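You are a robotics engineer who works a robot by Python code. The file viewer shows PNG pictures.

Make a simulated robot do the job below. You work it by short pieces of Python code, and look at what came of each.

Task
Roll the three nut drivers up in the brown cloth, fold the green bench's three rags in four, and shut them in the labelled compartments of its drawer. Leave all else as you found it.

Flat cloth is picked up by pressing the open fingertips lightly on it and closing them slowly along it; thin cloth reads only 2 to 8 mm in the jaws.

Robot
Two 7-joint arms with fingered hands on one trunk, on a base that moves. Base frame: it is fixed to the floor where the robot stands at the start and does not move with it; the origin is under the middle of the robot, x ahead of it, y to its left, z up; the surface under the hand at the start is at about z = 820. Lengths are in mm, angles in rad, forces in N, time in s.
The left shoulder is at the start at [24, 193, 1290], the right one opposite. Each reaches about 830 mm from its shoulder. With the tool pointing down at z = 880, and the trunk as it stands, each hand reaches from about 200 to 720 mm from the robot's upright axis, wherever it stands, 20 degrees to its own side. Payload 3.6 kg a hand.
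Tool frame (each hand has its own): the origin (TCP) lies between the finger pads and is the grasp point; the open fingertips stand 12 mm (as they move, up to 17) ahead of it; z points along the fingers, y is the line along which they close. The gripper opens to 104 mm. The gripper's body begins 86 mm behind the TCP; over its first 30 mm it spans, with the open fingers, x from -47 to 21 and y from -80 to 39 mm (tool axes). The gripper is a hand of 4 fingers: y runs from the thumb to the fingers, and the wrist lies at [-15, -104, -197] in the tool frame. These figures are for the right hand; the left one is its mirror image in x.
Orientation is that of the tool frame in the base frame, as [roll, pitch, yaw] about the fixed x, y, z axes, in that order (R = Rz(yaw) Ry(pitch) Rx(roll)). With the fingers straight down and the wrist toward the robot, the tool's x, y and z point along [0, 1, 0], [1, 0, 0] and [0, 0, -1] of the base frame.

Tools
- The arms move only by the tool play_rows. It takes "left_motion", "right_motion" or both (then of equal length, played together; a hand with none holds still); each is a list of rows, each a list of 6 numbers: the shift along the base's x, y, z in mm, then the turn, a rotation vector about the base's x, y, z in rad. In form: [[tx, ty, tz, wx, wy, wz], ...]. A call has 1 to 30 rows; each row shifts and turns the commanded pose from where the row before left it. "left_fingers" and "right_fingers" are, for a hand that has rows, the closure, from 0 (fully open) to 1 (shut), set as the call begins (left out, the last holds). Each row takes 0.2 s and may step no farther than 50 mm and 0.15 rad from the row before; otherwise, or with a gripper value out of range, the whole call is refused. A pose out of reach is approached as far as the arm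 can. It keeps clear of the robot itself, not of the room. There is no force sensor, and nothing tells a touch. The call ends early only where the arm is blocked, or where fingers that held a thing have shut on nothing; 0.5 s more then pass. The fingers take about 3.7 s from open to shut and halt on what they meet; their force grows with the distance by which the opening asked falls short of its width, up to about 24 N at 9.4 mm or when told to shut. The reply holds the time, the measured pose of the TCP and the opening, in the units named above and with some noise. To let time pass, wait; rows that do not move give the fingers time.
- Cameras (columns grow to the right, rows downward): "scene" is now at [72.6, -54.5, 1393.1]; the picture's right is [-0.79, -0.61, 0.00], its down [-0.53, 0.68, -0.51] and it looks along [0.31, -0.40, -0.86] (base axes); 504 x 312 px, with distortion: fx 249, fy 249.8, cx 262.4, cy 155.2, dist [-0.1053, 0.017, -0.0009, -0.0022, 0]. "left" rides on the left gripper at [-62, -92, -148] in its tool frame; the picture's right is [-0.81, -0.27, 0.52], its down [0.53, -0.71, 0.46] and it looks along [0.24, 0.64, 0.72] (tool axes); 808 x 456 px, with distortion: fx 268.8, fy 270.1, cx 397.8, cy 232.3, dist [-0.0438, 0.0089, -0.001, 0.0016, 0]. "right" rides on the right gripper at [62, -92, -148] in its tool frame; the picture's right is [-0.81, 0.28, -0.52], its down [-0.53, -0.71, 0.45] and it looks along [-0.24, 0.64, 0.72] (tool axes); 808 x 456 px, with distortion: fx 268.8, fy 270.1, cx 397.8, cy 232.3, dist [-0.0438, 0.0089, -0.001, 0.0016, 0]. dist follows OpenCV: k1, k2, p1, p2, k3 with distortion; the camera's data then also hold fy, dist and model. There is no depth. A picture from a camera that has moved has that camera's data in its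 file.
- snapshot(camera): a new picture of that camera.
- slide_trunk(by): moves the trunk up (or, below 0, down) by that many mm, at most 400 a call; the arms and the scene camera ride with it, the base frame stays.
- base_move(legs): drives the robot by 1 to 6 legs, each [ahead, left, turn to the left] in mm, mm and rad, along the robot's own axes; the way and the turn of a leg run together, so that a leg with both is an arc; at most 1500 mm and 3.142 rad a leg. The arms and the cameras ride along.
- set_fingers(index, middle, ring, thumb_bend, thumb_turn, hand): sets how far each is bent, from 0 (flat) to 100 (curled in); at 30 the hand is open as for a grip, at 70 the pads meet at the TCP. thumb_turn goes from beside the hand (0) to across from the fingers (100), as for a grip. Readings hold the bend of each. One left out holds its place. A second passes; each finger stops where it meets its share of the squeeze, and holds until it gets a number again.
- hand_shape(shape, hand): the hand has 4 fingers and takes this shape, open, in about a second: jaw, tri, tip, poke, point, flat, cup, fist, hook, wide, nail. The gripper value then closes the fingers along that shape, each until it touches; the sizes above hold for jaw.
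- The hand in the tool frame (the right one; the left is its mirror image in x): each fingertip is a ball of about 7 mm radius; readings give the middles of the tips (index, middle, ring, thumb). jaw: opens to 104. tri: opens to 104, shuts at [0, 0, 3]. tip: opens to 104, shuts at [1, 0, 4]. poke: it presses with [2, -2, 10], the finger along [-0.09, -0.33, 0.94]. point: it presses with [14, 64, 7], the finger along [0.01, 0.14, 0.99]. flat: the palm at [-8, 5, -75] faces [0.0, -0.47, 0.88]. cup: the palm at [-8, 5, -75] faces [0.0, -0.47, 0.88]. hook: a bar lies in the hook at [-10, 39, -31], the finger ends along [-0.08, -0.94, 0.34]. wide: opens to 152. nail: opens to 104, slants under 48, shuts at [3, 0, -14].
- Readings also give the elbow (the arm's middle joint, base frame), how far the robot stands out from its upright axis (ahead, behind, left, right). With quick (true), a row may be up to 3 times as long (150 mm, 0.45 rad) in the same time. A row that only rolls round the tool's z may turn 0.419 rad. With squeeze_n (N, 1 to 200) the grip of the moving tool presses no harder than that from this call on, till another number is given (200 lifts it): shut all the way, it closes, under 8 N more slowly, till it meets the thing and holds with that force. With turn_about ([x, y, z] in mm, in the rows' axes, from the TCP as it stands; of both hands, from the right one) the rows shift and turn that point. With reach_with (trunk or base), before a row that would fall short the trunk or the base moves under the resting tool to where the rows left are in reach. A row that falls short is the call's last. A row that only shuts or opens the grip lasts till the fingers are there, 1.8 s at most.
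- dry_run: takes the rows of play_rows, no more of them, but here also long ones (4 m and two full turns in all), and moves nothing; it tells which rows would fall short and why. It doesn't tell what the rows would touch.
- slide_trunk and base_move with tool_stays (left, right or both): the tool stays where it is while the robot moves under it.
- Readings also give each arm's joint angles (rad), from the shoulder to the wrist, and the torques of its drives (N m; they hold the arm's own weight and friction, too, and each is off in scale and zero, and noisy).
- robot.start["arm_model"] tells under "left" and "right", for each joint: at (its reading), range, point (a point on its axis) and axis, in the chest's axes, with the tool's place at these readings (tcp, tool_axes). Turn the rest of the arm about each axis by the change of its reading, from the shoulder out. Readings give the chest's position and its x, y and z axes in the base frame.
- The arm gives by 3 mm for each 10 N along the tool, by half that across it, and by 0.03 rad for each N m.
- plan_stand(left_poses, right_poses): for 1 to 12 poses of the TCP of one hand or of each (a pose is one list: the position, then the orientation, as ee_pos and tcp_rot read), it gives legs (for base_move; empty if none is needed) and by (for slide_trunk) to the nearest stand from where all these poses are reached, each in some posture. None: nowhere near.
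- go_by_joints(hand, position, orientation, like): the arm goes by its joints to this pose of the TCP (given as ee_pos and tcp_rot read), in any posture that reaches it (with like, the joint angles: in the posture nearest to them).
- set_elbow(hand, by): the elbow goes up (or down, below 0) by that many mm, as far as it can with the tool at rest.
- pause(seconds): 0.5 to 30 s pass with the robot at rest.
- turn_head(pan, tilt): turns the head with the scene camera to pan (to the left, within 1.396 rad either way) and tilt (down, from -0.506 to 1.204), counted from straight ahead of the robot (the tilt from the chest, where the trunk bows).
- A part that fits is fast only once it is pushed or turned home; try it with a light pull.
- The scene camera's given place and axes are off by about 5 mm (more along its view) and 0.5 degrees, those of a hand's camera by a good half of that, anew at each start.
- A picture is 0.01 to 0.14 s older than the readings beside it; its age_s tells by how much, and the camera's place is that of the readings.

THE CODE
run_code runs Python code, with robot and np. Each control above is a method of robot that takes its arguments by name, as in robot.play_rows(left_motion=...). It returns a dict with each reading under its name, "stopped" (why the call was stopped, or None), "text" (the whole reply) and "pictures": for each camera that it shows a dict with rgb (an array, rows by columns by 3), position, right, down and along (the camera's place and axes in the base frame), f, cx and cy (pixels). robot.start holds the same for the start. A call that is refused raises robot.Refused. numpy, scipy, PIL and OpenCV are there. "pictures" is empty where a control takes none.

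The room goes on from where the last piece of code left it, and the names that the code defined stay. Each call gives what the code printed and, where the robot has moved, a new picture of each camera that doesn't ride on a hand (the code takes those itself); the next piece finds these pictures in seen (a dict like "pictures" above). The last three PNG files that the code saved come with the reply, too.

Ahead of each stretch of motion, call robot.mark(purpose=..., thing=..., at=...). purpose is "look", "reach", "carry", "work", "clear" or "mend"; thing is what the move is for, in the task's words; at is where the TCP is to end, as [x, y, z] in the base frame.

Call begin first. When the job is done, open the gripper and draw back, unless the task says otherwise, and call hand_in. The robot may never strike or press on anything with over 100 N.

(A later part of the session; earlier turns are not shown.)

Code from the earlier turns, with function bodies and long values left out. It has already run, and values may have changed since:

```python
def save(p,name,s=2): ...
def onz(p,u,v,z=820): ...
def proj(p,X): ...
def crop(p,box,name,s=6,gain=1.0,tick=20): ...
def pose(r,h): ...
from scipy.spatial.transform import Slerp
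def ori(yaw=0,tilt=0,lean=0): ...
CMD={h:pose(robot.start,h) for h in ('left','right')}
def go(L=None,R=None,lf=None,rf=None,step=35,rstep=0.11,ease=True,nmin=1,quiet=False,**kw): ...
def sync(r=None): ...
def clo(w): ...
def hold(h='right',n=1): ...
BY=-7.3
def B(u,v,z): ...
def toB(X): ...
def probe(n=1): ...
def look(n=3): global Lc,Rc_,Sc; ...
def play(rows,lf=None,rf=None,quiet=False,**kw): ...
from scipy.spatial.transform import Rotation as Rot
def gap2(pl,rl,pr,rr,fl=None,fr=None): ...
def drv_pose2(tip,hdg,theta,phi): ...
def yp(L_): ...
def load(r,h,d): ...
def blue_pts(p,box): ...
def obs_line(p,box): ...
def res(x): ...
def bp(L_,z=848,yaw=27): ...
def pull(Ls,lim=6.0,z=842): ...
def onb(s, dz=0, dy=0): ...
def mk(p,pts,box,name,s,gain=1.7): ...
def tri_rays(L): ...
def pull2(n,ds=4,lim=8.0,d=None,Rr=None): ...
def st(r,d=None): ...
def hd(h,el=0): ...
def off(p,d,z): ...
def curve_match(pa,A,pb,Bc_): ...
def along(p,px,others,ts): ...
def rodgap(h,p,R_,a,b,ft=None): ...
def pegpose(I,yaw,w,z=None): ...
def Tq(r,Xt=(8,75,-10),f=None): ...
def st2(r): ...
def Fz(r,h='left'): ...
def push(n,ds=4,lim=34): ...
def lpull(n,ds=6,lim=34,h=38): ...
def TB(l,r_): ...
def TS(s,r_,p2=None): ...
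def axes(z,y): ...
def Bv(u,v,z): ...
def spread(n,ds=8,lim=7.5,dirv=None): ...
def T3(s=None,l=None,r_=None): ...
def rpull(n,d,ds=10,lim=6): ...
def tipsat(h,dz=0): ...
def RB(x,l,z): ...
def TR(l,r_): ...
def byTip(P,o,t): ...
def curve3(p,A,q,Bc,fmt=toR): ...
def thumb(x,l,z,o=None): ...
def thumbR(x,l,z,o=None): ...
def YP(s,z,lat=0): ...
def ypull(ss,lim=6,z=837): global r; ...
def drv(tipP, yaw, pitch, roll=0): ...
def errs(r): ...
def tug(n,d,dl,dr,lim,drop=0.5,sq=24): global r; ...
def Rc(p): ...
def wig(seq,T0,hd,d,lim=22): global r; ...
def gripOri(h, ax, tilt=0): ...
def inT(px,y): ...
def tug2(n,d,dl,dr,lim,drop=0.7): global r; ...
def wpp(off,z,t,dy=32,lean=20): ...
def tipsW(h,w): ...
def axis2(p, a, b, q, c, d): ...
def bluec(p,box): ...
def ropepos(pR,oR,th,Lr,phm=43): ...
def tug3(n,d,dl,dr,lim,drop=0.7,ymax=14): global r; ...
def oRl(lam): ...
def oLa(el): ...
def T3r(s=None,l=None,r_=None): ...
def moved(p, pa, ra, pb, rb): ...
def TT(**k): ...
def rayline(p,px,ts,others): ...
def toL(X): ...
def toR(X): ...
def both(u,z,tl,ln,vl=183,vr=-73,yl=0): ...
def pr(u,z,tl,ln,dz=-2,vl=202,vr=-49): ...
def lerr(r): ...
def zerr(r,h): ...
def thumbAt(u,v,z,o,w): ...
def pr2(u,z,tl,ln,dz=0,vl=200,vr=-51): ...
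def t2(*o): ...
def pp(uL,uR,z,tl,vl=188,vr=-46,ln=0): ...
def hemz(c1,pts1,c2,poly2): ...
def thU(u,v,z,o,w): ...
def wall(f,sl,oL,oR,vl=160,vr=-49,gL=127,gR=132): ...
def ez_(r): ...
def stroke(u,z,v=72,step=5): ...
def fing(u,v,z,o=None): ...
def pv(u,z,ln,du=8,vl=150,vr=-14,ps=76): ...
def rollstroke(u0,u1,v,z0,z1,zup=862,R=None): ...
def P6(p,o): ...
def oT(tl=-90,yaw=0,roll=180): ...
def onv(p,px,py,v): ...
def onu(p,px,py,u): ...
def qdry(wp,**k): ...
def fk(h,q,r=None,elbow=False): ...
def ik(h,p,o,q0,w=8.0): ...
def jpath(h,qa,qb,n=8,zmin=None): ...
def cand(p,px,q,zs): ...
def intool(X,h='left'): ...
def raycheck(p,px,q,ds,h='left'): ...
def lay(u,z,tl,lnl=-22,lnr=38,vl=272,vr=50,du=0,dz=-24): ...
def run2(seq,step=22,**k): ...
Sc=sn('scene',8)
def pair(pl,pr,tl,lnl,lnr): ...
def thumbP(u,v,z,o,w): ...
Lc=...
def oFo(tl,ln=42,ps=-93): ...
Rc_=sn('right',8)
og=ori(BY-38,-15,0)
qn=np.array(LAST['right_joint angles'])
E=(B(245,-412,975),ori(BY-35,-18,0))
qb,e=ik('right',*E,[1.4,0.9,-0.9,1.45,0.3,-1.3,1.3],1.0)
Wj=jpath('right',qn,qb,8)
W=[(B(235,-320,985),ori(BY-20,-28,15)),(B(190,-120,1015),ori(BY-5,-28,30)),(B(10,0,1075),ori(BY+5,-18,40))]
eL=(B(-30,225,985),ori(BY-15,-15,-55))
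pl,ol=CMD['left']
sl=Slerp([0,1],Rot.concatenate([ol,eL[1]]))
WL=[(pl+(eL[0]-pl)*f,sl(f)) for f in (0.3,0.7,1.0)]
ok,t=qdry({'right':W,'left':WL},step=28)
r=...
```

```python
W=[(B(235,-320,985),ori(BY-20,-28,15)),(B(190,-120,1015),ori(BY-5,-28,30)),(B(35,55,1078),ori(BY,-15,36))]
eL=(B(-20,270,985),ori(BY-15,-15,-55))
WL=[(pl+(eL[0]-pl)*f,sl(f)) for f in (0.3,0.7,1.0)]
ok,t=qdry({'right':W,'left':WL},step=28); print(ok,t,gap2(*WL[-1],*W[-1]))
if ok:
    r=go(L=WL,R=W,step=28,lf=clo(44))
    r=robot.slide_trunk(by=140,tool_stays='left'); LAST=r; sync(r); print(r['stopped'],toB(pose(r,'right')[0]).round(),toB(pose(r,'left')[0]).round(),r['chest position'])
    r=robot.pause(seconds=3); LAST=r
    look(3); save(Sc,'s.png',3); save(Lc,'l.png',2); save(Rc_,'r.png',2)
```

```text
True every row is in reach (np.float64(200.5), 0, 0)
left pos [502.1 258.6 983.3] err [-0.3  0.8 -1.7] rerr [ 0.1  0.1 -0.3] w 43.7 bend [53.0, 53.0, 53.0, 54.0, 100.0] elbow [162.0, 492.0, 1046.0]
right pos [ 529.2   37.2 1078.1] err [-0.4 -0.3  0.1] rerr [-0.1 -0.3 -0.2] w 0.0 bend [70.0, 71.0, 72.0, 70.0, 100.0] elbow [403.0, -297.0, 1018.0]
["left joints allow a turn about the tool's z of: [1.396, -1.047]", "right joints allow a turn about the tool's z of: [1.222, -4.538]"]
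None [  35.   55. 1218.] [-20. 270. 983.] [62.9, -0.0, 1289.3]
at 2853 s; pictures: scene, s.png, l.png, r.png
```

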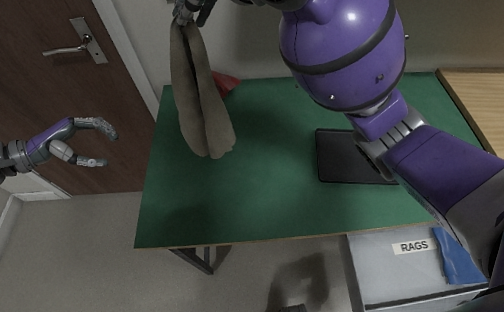

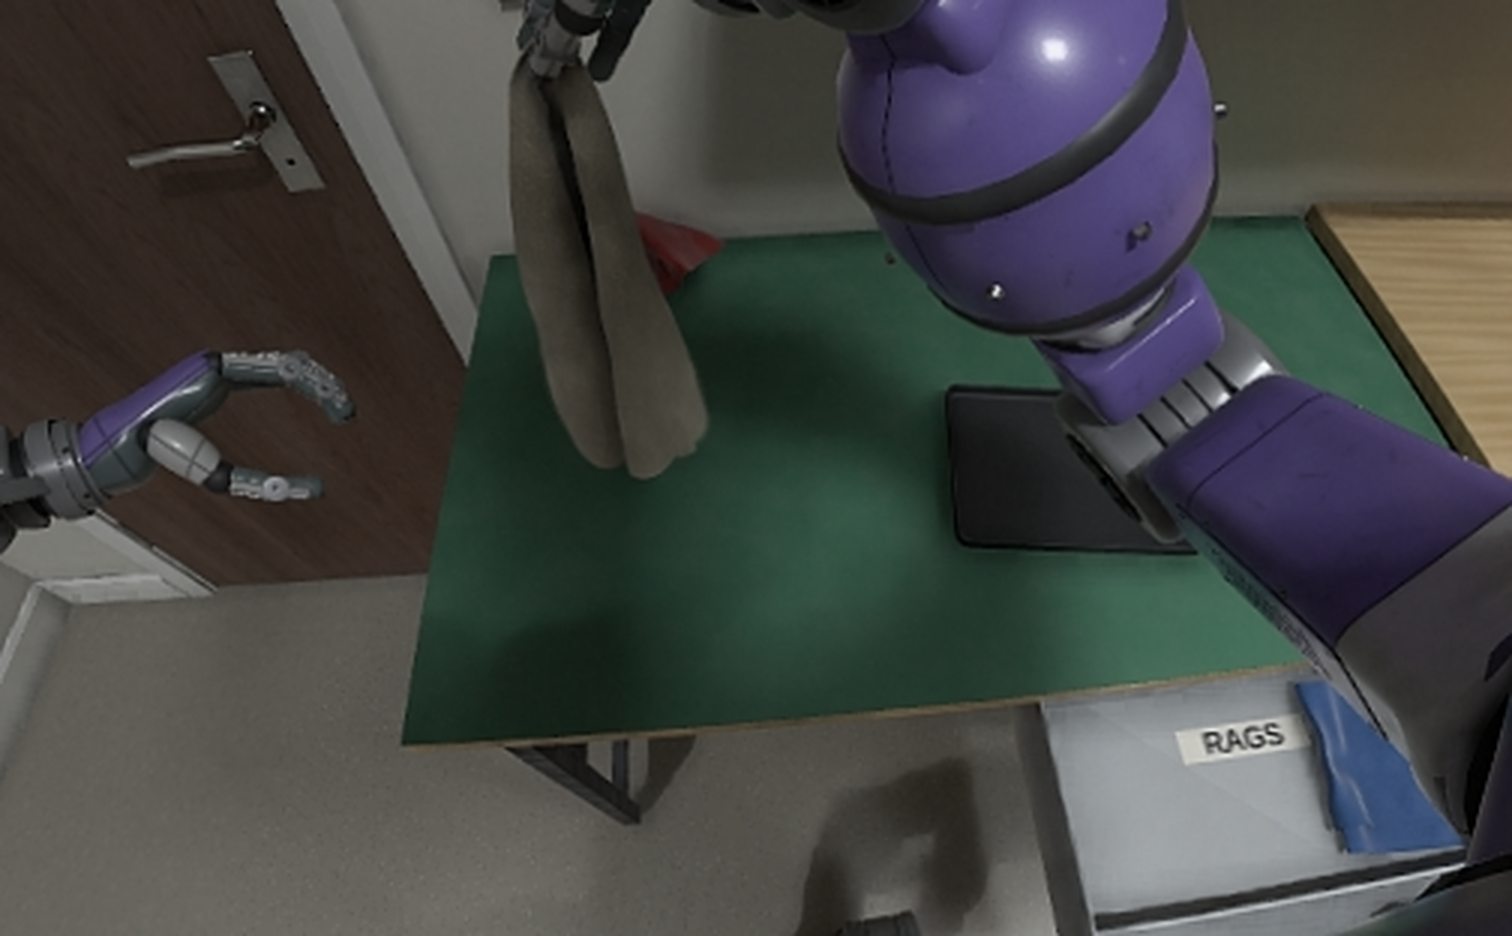

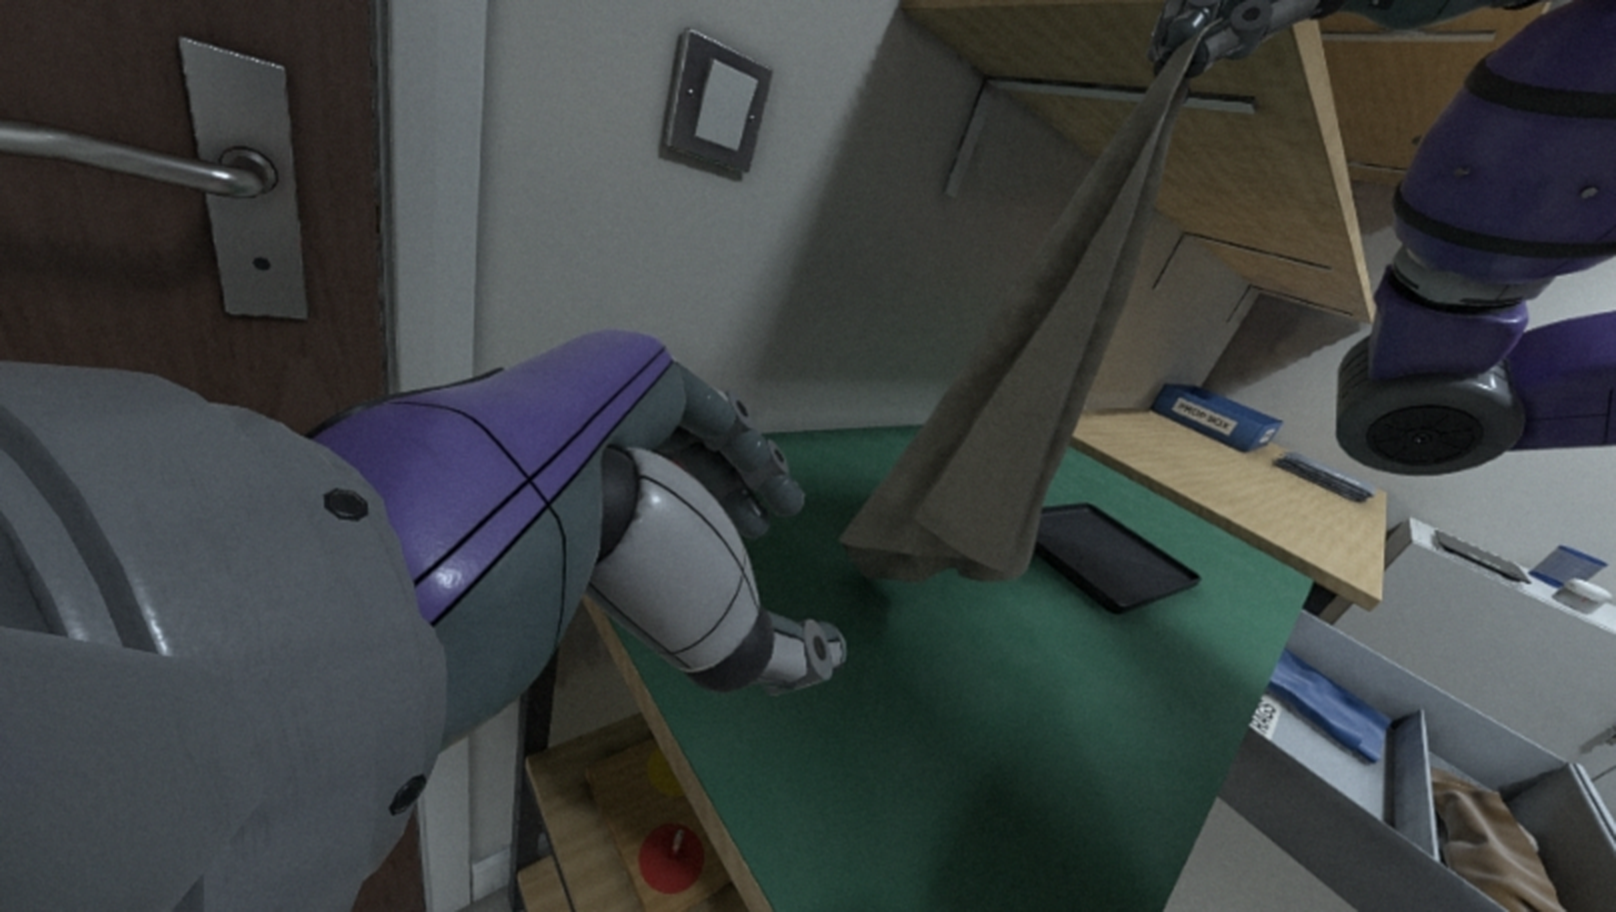

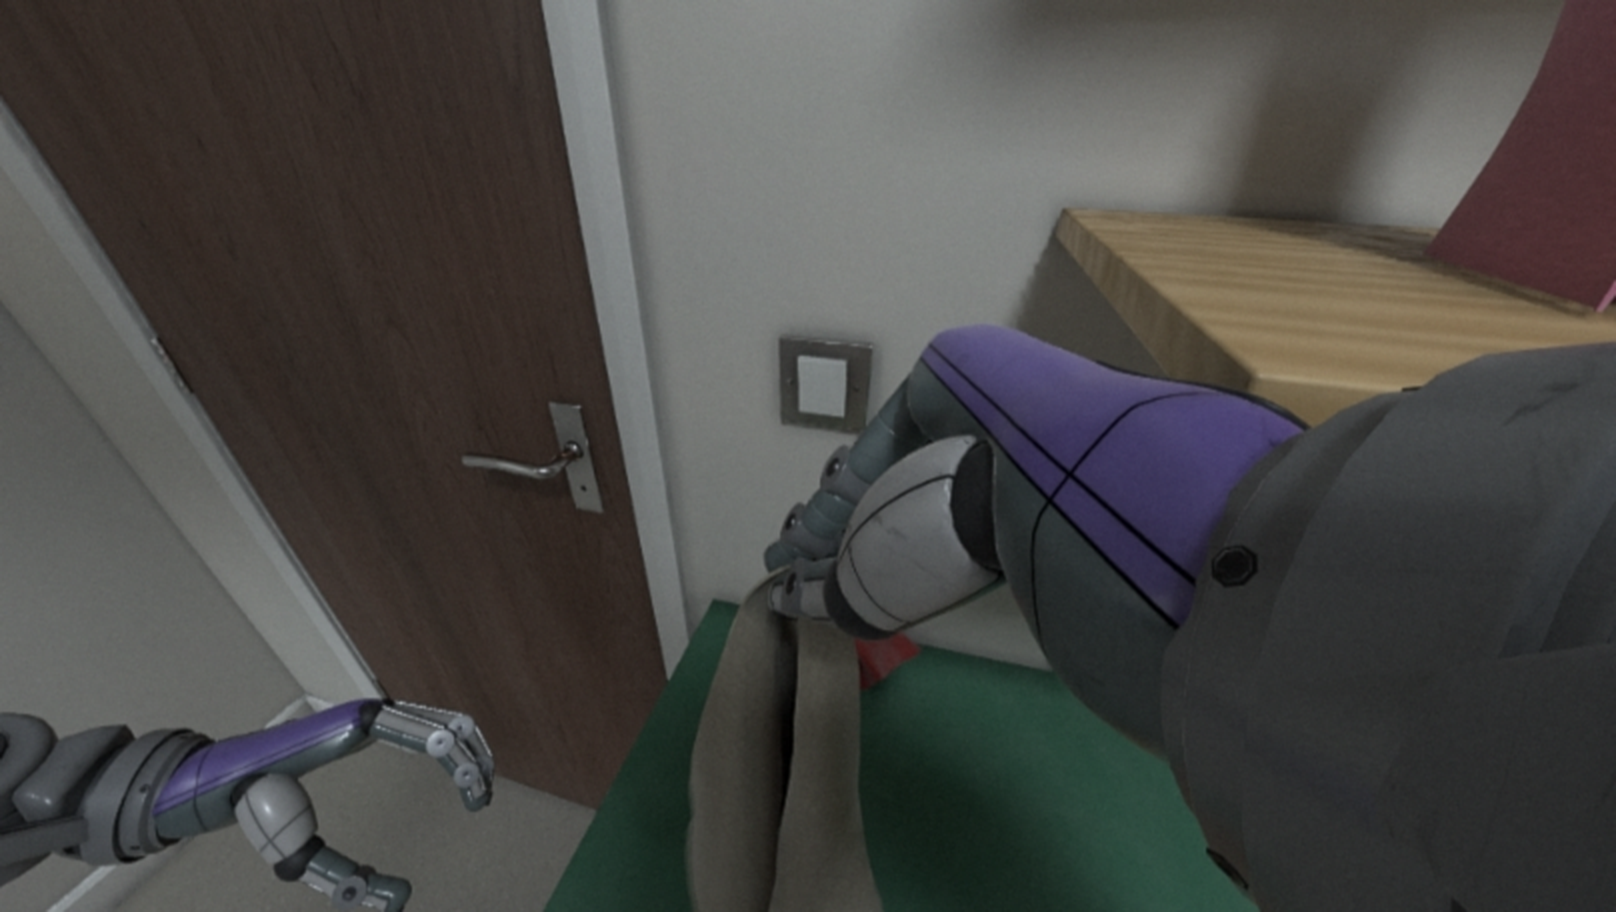

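```python
import time, inspect
look(1)
print(CMD)
```

```text
{'left': (array([502. , 258.3, 983.2]), Rotation.from_matrix(array([[ 0.41467266,  0.89213797, -0.17926636],
                            [ 0.44709186, -0.37133093, -0.81377036],
                            [-0.79256259,  0.25729978, -0.55284841]]))), 'right': (array([ 529.9,   37.2, 1217.9]), Rotation.from_matrix(array([[-0.0437999 ,  0.95692319,  0.28701843],
                            [ 0.82247254, -0.12854693,  0.55408898],
                            [ 0.56711594,  0.26033381, -0.78141271]])))}
at 2855 s; pictures: none, as the robot has not moved
```

```python
crop(Lc,(250,60,650,400),'a.png',3)
crop(Sc,(100,0,330,220),'b.png',5)
crop(Rc_,(200,100,650,456),'c.png',2)
```

```text
at 2855 s; pictures: a.png, b.png, c.png
```

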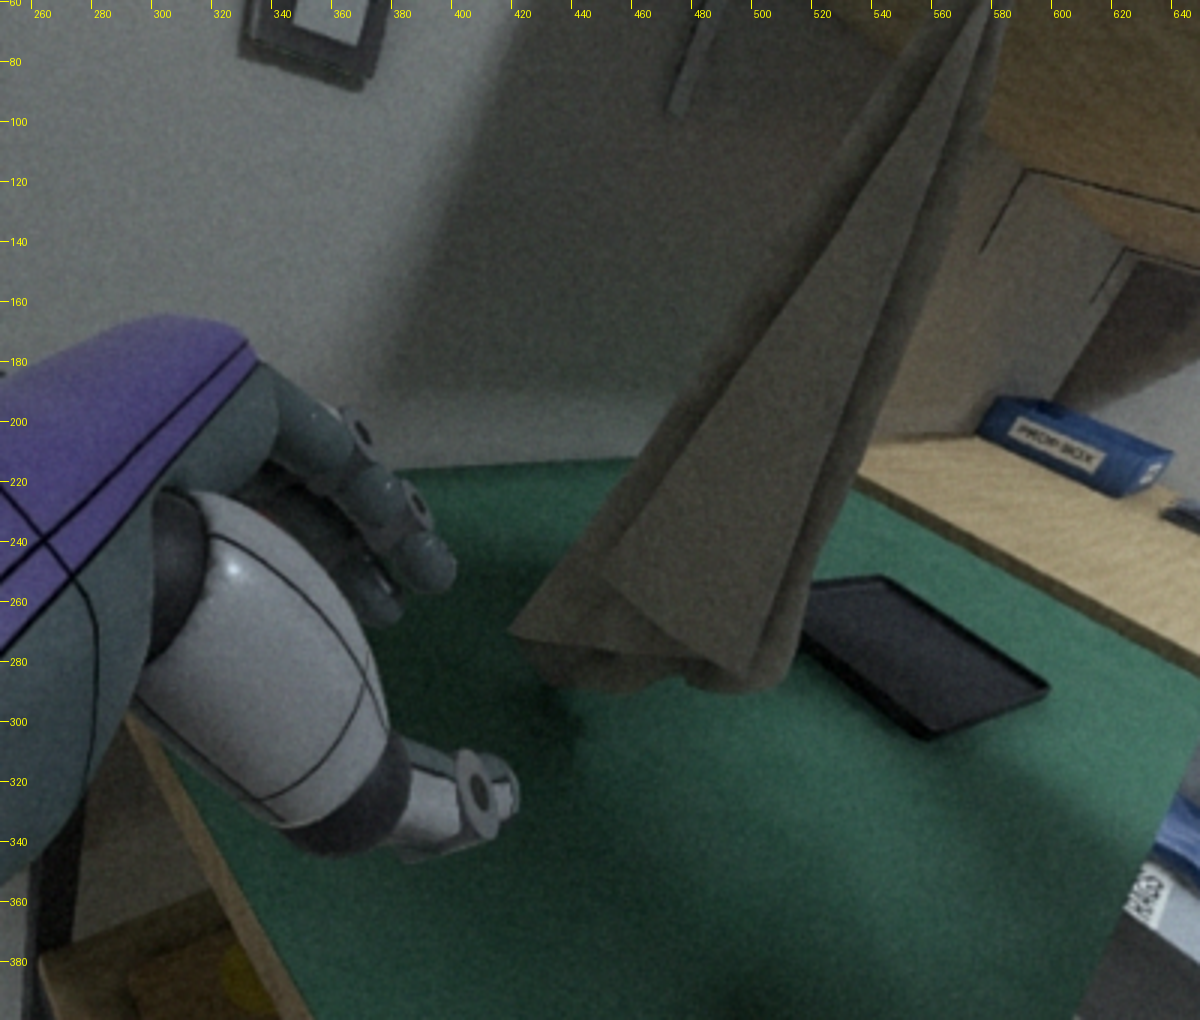

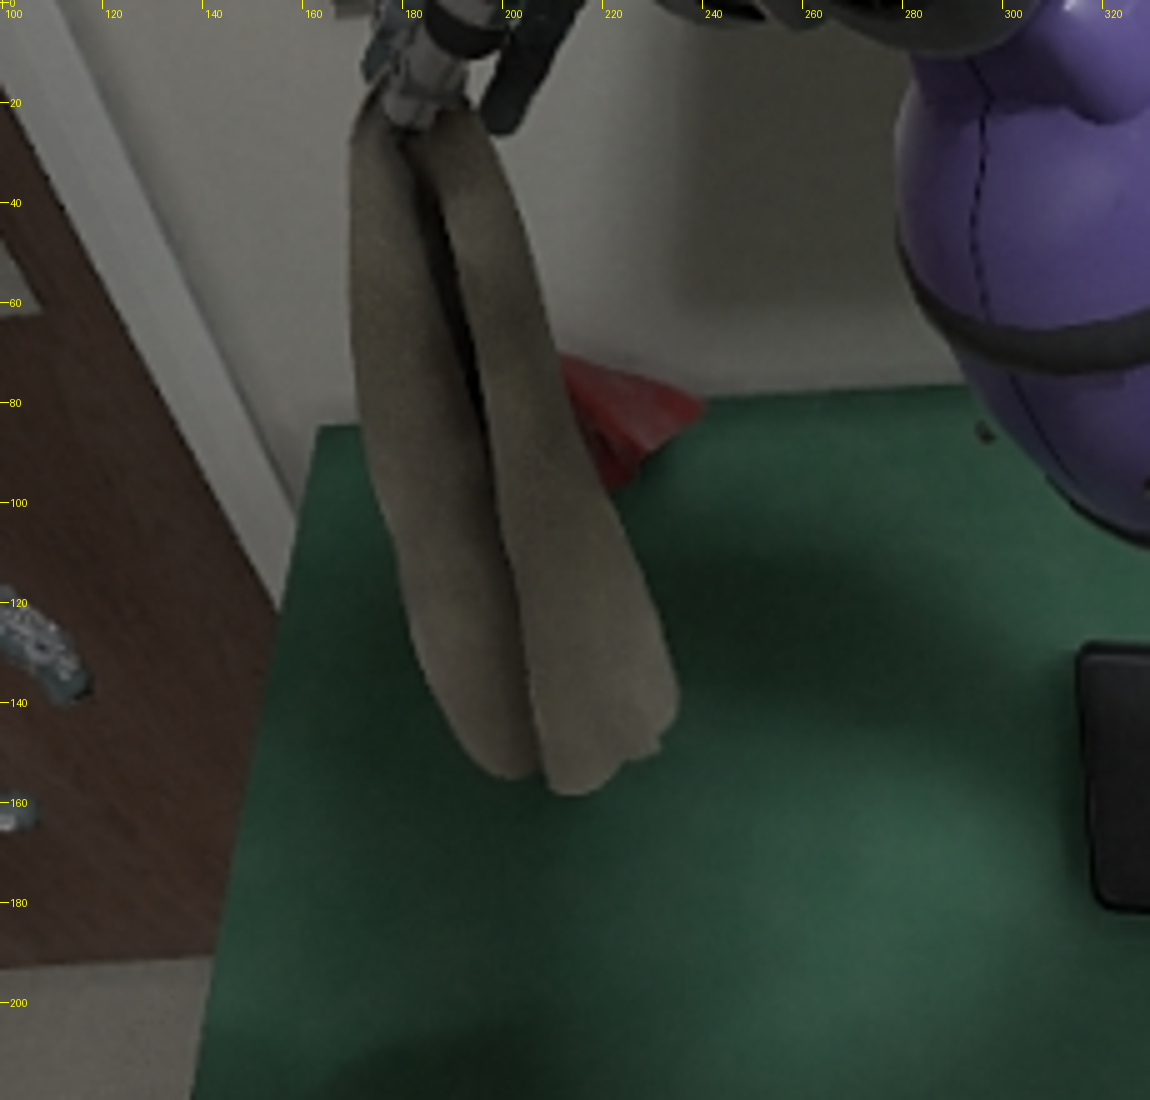

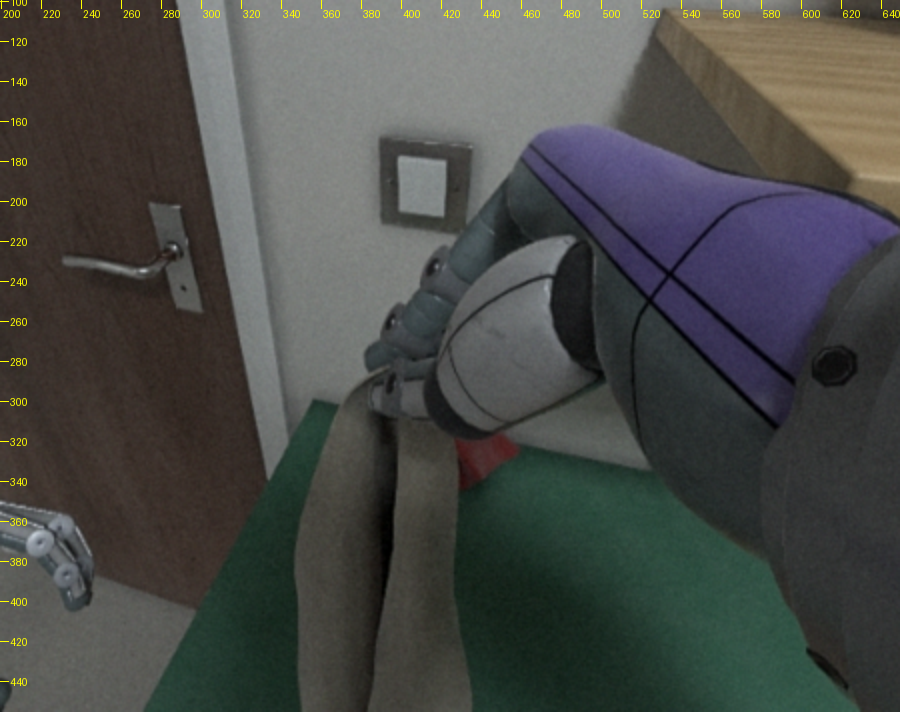

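```python
print(toB(np.array(Lc['position'])).round())
raycheck(Lc,(450,251),Sc,[300,330,360,390,420])
raycheck(Lc,(420,270),Sc,[330,360,390,420,450,480])
print(LAST['right_joints'] if 'right_joints' in LAST else LAST.keys())
for P,ps,tl,ln in [((-20,90,1218),80,-15,15),((-20,90,1218),80,-15,0),((-10,90,1218),75,-10,25),((0,110,1218),85,-15,20),((-20,90,1218),90,-15,20)]:
    o=ori(BY+ps,tl,ln); 
    print(P,ps,tl,ln,'wrist',toB(B(*P)+o.apply([-15,-104,-197])).round(),'cam',toB(B(*P)+o.apply([62,-92,-148])).round(),qdry({'right':[(B(*P),o)]},step=20))
```

```text
[-121.  386. 1094.]
   300 [ 20. 154. 967.] [166. 134.] d 270 tool [-31.  63. 103.]
   330 [ 35. 130. 955.] [178. 132.] d 274 tool [-27.  79. 129.]
   360 [ 49. 107. 942.] [191. 130.] d 281 tool [-24.  95. 154.]
   390 [ 63.  84. 929.] [202. 128.] d 291 tool [-20. 111. 179.]
   420 [ 77.  61. 917.] [213. 126.] d 304 tool [-17. 127. 204.]
   330 [ 45. 157. 923.] [172. 137.] d 312 tool [ 15.  74. 122.]
   360 [ 61. 137. 908.] [183. 135.] d 322 tool [ 22.  90. 147.]
   390 [ 76. 116. 892.] [193. 134.] d 334 tool [ 29. 105. 172.]
   420 [ 91.  95. 877.] [203. 132.] d 348 tool [ 37. 120. 197.]
   450 [106.  74. 861.] [212. 131.] d 364 tool [ 44. 136. 221.]
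   480 [121.  54. 846.] [220. 130.] d 382 tool [ 51. 151. 246.]
dict_keys(['stopped', 'text', 'clock', 'left_ee_pos', 'left_tcp_rot', 'left_gripper_width', 'left_shape', 'left_bend', 'left_fingertips', 'left_joint angles', 'left_joint torques', 'left_elbow', 'right_ee_pos', 'right_tcp_rot', 'right_gripper_width', 'right_shape', 'right_bend', 'right_fingertips', 'right_joint angles', 'right_joint torques', 'right_elbow', 'trunk travel left (down, up)', 'robot x, y, heading', 'stands out', 'chest position', 'chest axes', 'head pan, tilt', 'pictures'])
(-20, 90, 1218) 80 -15 15 wrist [  19.  -68. 1371.] cam [ -64.  -34. 1348.] (True, 'every row is in reach')
(-20, 90, 1218) 80 -15 0 wrist [ -32.  -62. 1381.] cam [-103.  -24. 1337.] (True, 'every row is in reach')
(-10, 90, 1218) 75 -10 25 wrist [  49.  -63. 1370.] cam [ -35.  -26. 1360.] (True, 'every row is in reach')
(0, 110, 1218) 85 -15 20 wrist [  68.  -44. 1365.] cam [ -19.  -19. 1349.] (True, 'every row is in reach')
(-20, 90, 1218) 90 -15 20 wrist [  61.  -57. 1365.] cam [ -28.  -40. 1349.] (True, 'every row is in reach')
at 2855 s; pictures: scene
```

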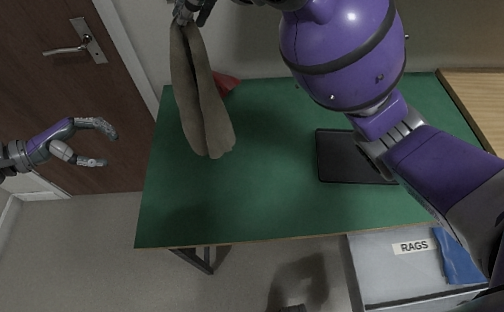

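```python
o=ori(BY+75,-15,8); P=B(-25,80,1222)
wp={'right':[(P,o)]}
print(qdry(wp,step=20,rstep=0.08))
for f in np.linspace(0,1,6):
    oo=Slerp([0,1],Rot.concatenate([CMD['right'][1],o]))(f); pp=CMD['right'][0]*(1-f)+P*f
    print(toB(pp+oo.apply([-15,-104,-197])).round())
robot.mark(purpose='work',thing='beige rag',at=P.tolist())
r=go(R=[(P,o)],step=20,rstep=0.08)
robot.pause(seconds=1.0)
look(3)
crop(Lc,(250,60,650,400),'a.png',3)
crop(Sc,(100,0,330,220),'b.png',5)
crop(Rc_,(200,100,650,456),'c.png',2)
```

```text
(True, 'every row is in reach')
[-105.  -72. 1336.]
[ -92.  -88. 1340.]
[ -76.  -96. 1347.]
[ -58.  -97. 1357.]
[ -39.  -91. 1369.]
[ -23.  -76. 1382.]
right pos [ 474.    69.8 1221.9] err [ 0.7 -0.1 -0.1] rerr [ 0.2 -0.1  0.1] w 0.0 bend [70.0, 71.0, 72.0, 70.0, 100.0] elbow [366.0, -265.0, 1171.0]
["right joints allow a turn about the tool's z of: [3.316, -2.793]"]
at 2861 s; pictures: scene, a.png, b.png, c.png
```

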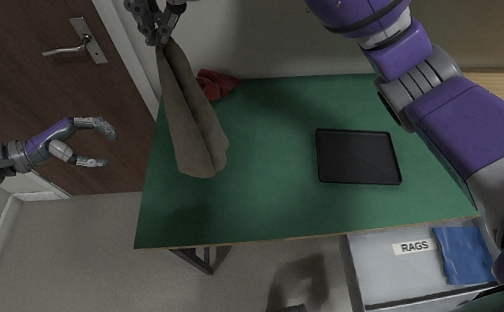

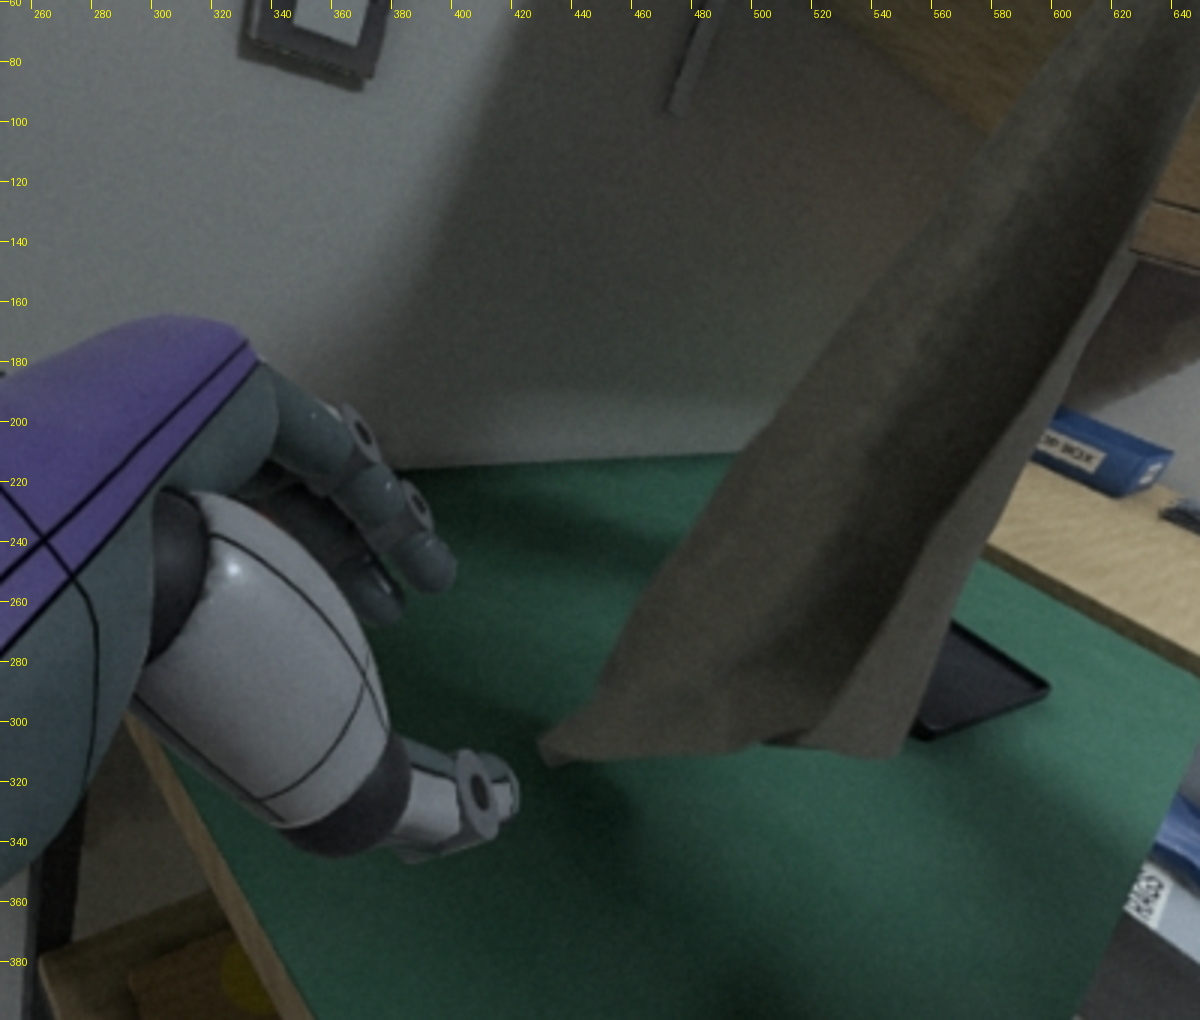

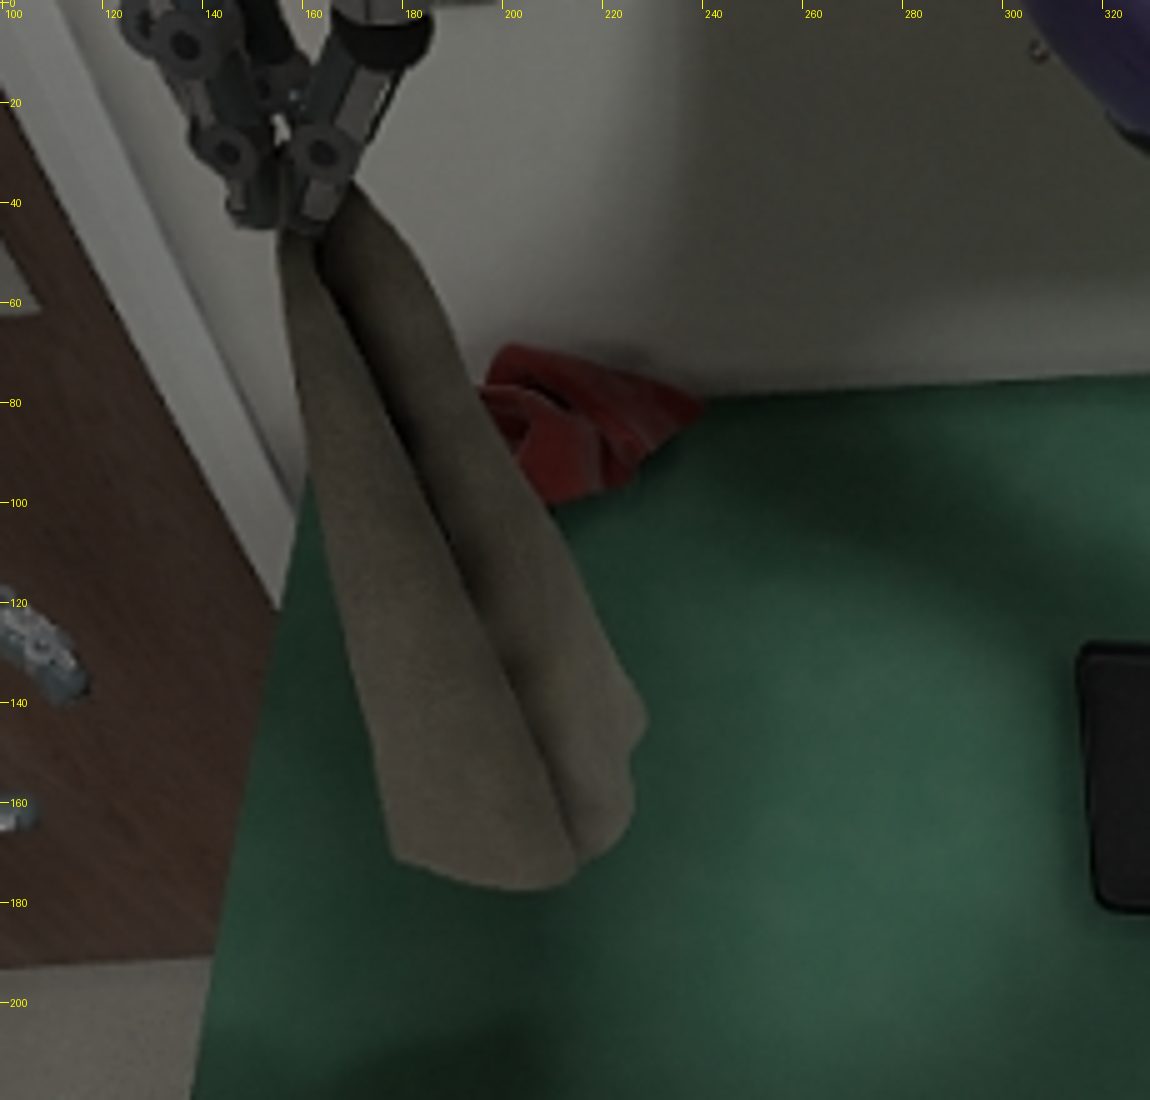

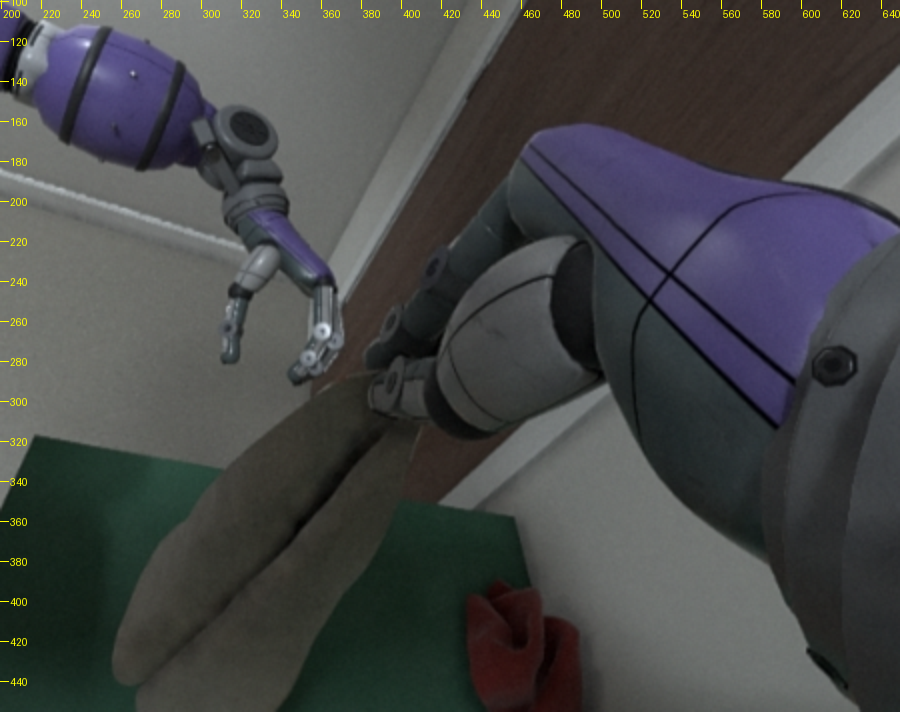

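```python
crop(Lc,(410,200,620,340),'a.png',6,gain=1.5)
cand(Sc,(178.5,171),Lc,[990,970,960,950,940,930,920,900])
crop(Rc_,(230,330,420,456),'c.png',5,gain=1.5)
cand(Sc,(178.5,171),Rc_,[970,950,930])
```

```text
z 990 [-89. 105. 990.] [574.5 289.6]
  z 970 [-77. 112. 970.] [548.7 299.4]
  z 960 [-72. 116. 960.] [536.6 304. ]
  z 950 [-66. 119. 950.] [524.9 308.4]
  z 940 [-60. 123. 940.] [513.7 312.6]
  z 930 [-54. 127. 930.] [502.9 316.6]
  z 920 [-48. 130. 920.] [492.5 320.5]
  z 900 [-37. 137. 900.] [472.8 327.7]
  z 970 [-77. 112. 970.] [271.  369.6]
  z 950 [-66. 119. 950.] [279.  371.3]
  z 930 [-54. 127. 930.] [286.2 372.8]
at 2861 s; pictures: a.png, c.png
```

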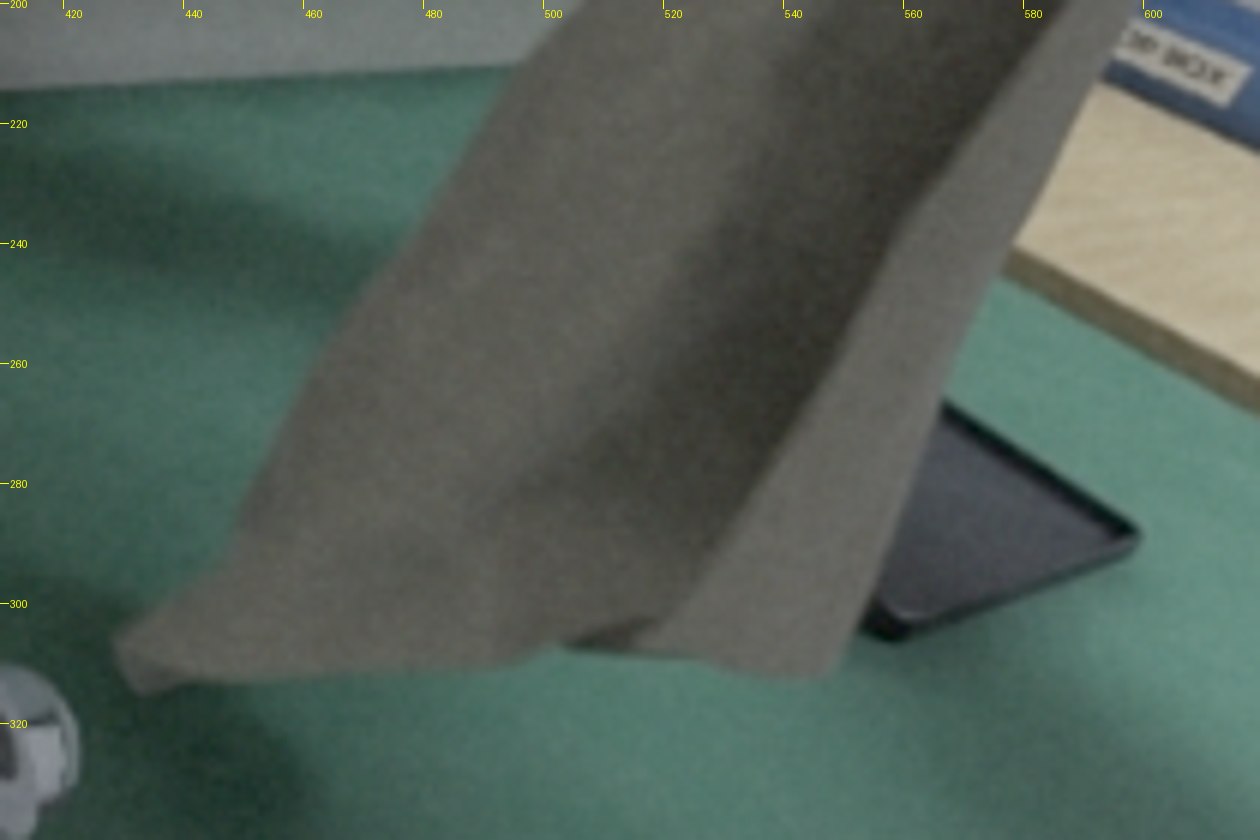

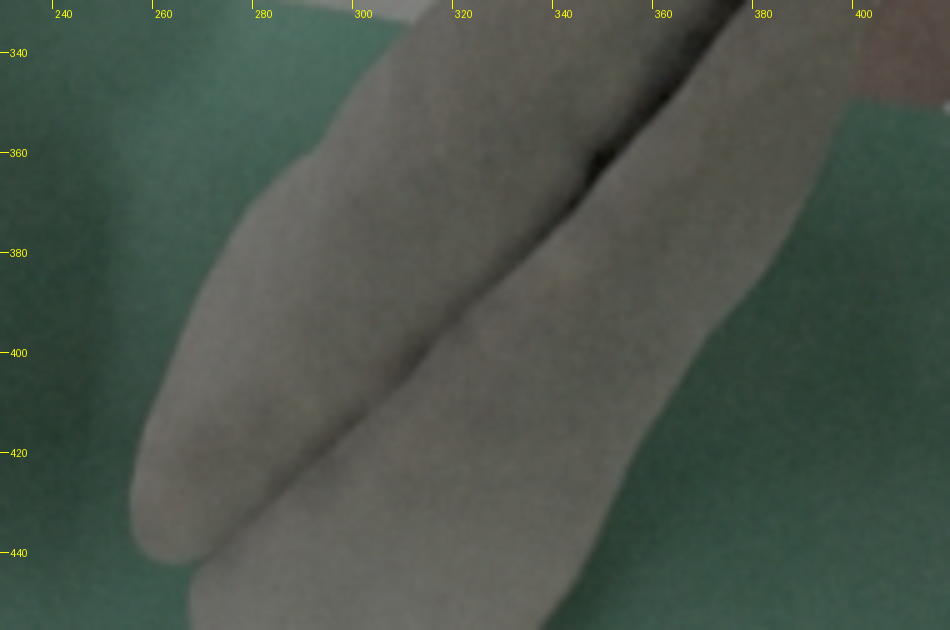

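```python
print(t2((Sc,(178.5,171)),(Lc,(516,306))))
cand(Sc,(203,177.5),Lc,[940,920,900,880,860])
cand(Sc,(190,174.5),Lc,[950,940,930,920,900])
print('hem')
cand(Sc,(174,145),Lc,[1040,1020,1000,980])
cand(Sc,(165,110),Lc,[1120,1100,1080,1060])
print('far corner'); raycheck(Lc,(431,310),Sc,[300,330,360,390])
print(LAST['left_gripper_width'],LAST['left_fingertips'])
```

```text
(array([-60., 121., 945.]), array([2.6, 2.6]))
  z 940 [-79.  70. 940.] [550.2 311.4]
  z 920 [-68.  75. 920.] [530.9 318.7]
  z 900 [-57.  80. 900.] [513.  325.5]
  z 880 [-46.  84. 880.] [496.3 331.7]
  z 860 [-35.  89. 860.] [480.8 337.5]
  z 950 [-76.  95. 950.] [543.5 308.6]
  z 940 [-70.  98. 940.] [532.7 312.6]
  z 930 [-64. 101. 930.] [522.4 316.5]
  z 920 [-59. 104. 920.] [512.4 320.3]
  z 900 [-47. 110. 900.] [493.6 327.3]
hem
  z 1040 [ -65.  101. 1040.] [580.9 230. ]
  z 1020 [ -51.  109. 1020.] [551.4 240.8]
  z 1000 [ -36.  117. 1000.] [524.3 250.6]
  z 980 [-21. 125. 980.] [499.4 259.6]
  z 1120 [ -58.   92. 1120.] [628.6 142.2]
  z 1100 [ -38.  101. 1100.] [588.3 156. ]
  z 1080 [ -19.  111. 1080.] [552.1 168.5]
  z 1060 [1.00e+00 1.21e+02 1.06e+03] [519.4 179.7]
far corner
   300 [ -3. 179. 911.] [161. 157.] d 327 tool [ 18.  20. 115.]
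   330 [  8. 159. 892.] [173. 157.] d 340 tool [ 27.  31. 141.]
   360 [ 20. 138. 874.] [184. 156.] d 355 tool [ 35.  43. 168.]
   390 [ 32. 117. 856.] [194. 156.] d 372 tool [ 43.  54. 194.]
43.7 [[-6.2, 28.6, 3.9], [10.8, 28.8, 4.1], [28.2, 28.7, -0.1], [0.1, -29.8, 3.1]]
at 2861 s; pictures: none, as the robot has not moved
```

```python
oL=ori(BY-12,-8,-66); PL=B(-63,108,958)
pre=PL-oL.apply([0,0,45])
print(toB(pre).round(), 'wrist',toB(pre+oL.apply([15,-104,-197])).round())
ok,t=qdry({'left':[(pre,oL),(PL,oL)]},step=20); print(ok,t)
print(gap2(PL,oL,*CMD['right']))
if ok:
    robot.mark(purpose='reach',thing='beige rag',at=PL.tolist())
    r=go(L=[(pre,oL)],step=20)
    look(3)
    crop(Lc,(300,140,560,380),'a.png',5,gain=1.4)
    crop(Sc,(110,100,250,220),'b.png',8,gain=1.3)
    print(proj(Lc,B(-60,121,945)),proj(Sc,B(-60,121,945)))
```

```text
[-57. 149. 976.] wrist [-128.  354. 1027.]
True every row is in reach
(np.float64(214.0), 15, 5)
left pos [450.5 141.5 977. ] err [ 0.2 -0.7  0.9] rerr [-0.1 -0.   0.2] w 43.7 bend [53.0, 53.0, 53.0, 54.0, 100.0] elbow [134.0, 435.0, 1092.0]
["left joints allow a turn about the tool's z of: [1.571, -0.175]"]
[400.83383411 311.58462728] [178.71204663 169.87231725]
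at 2863 s; pictures: scene, a.png, b.png
```

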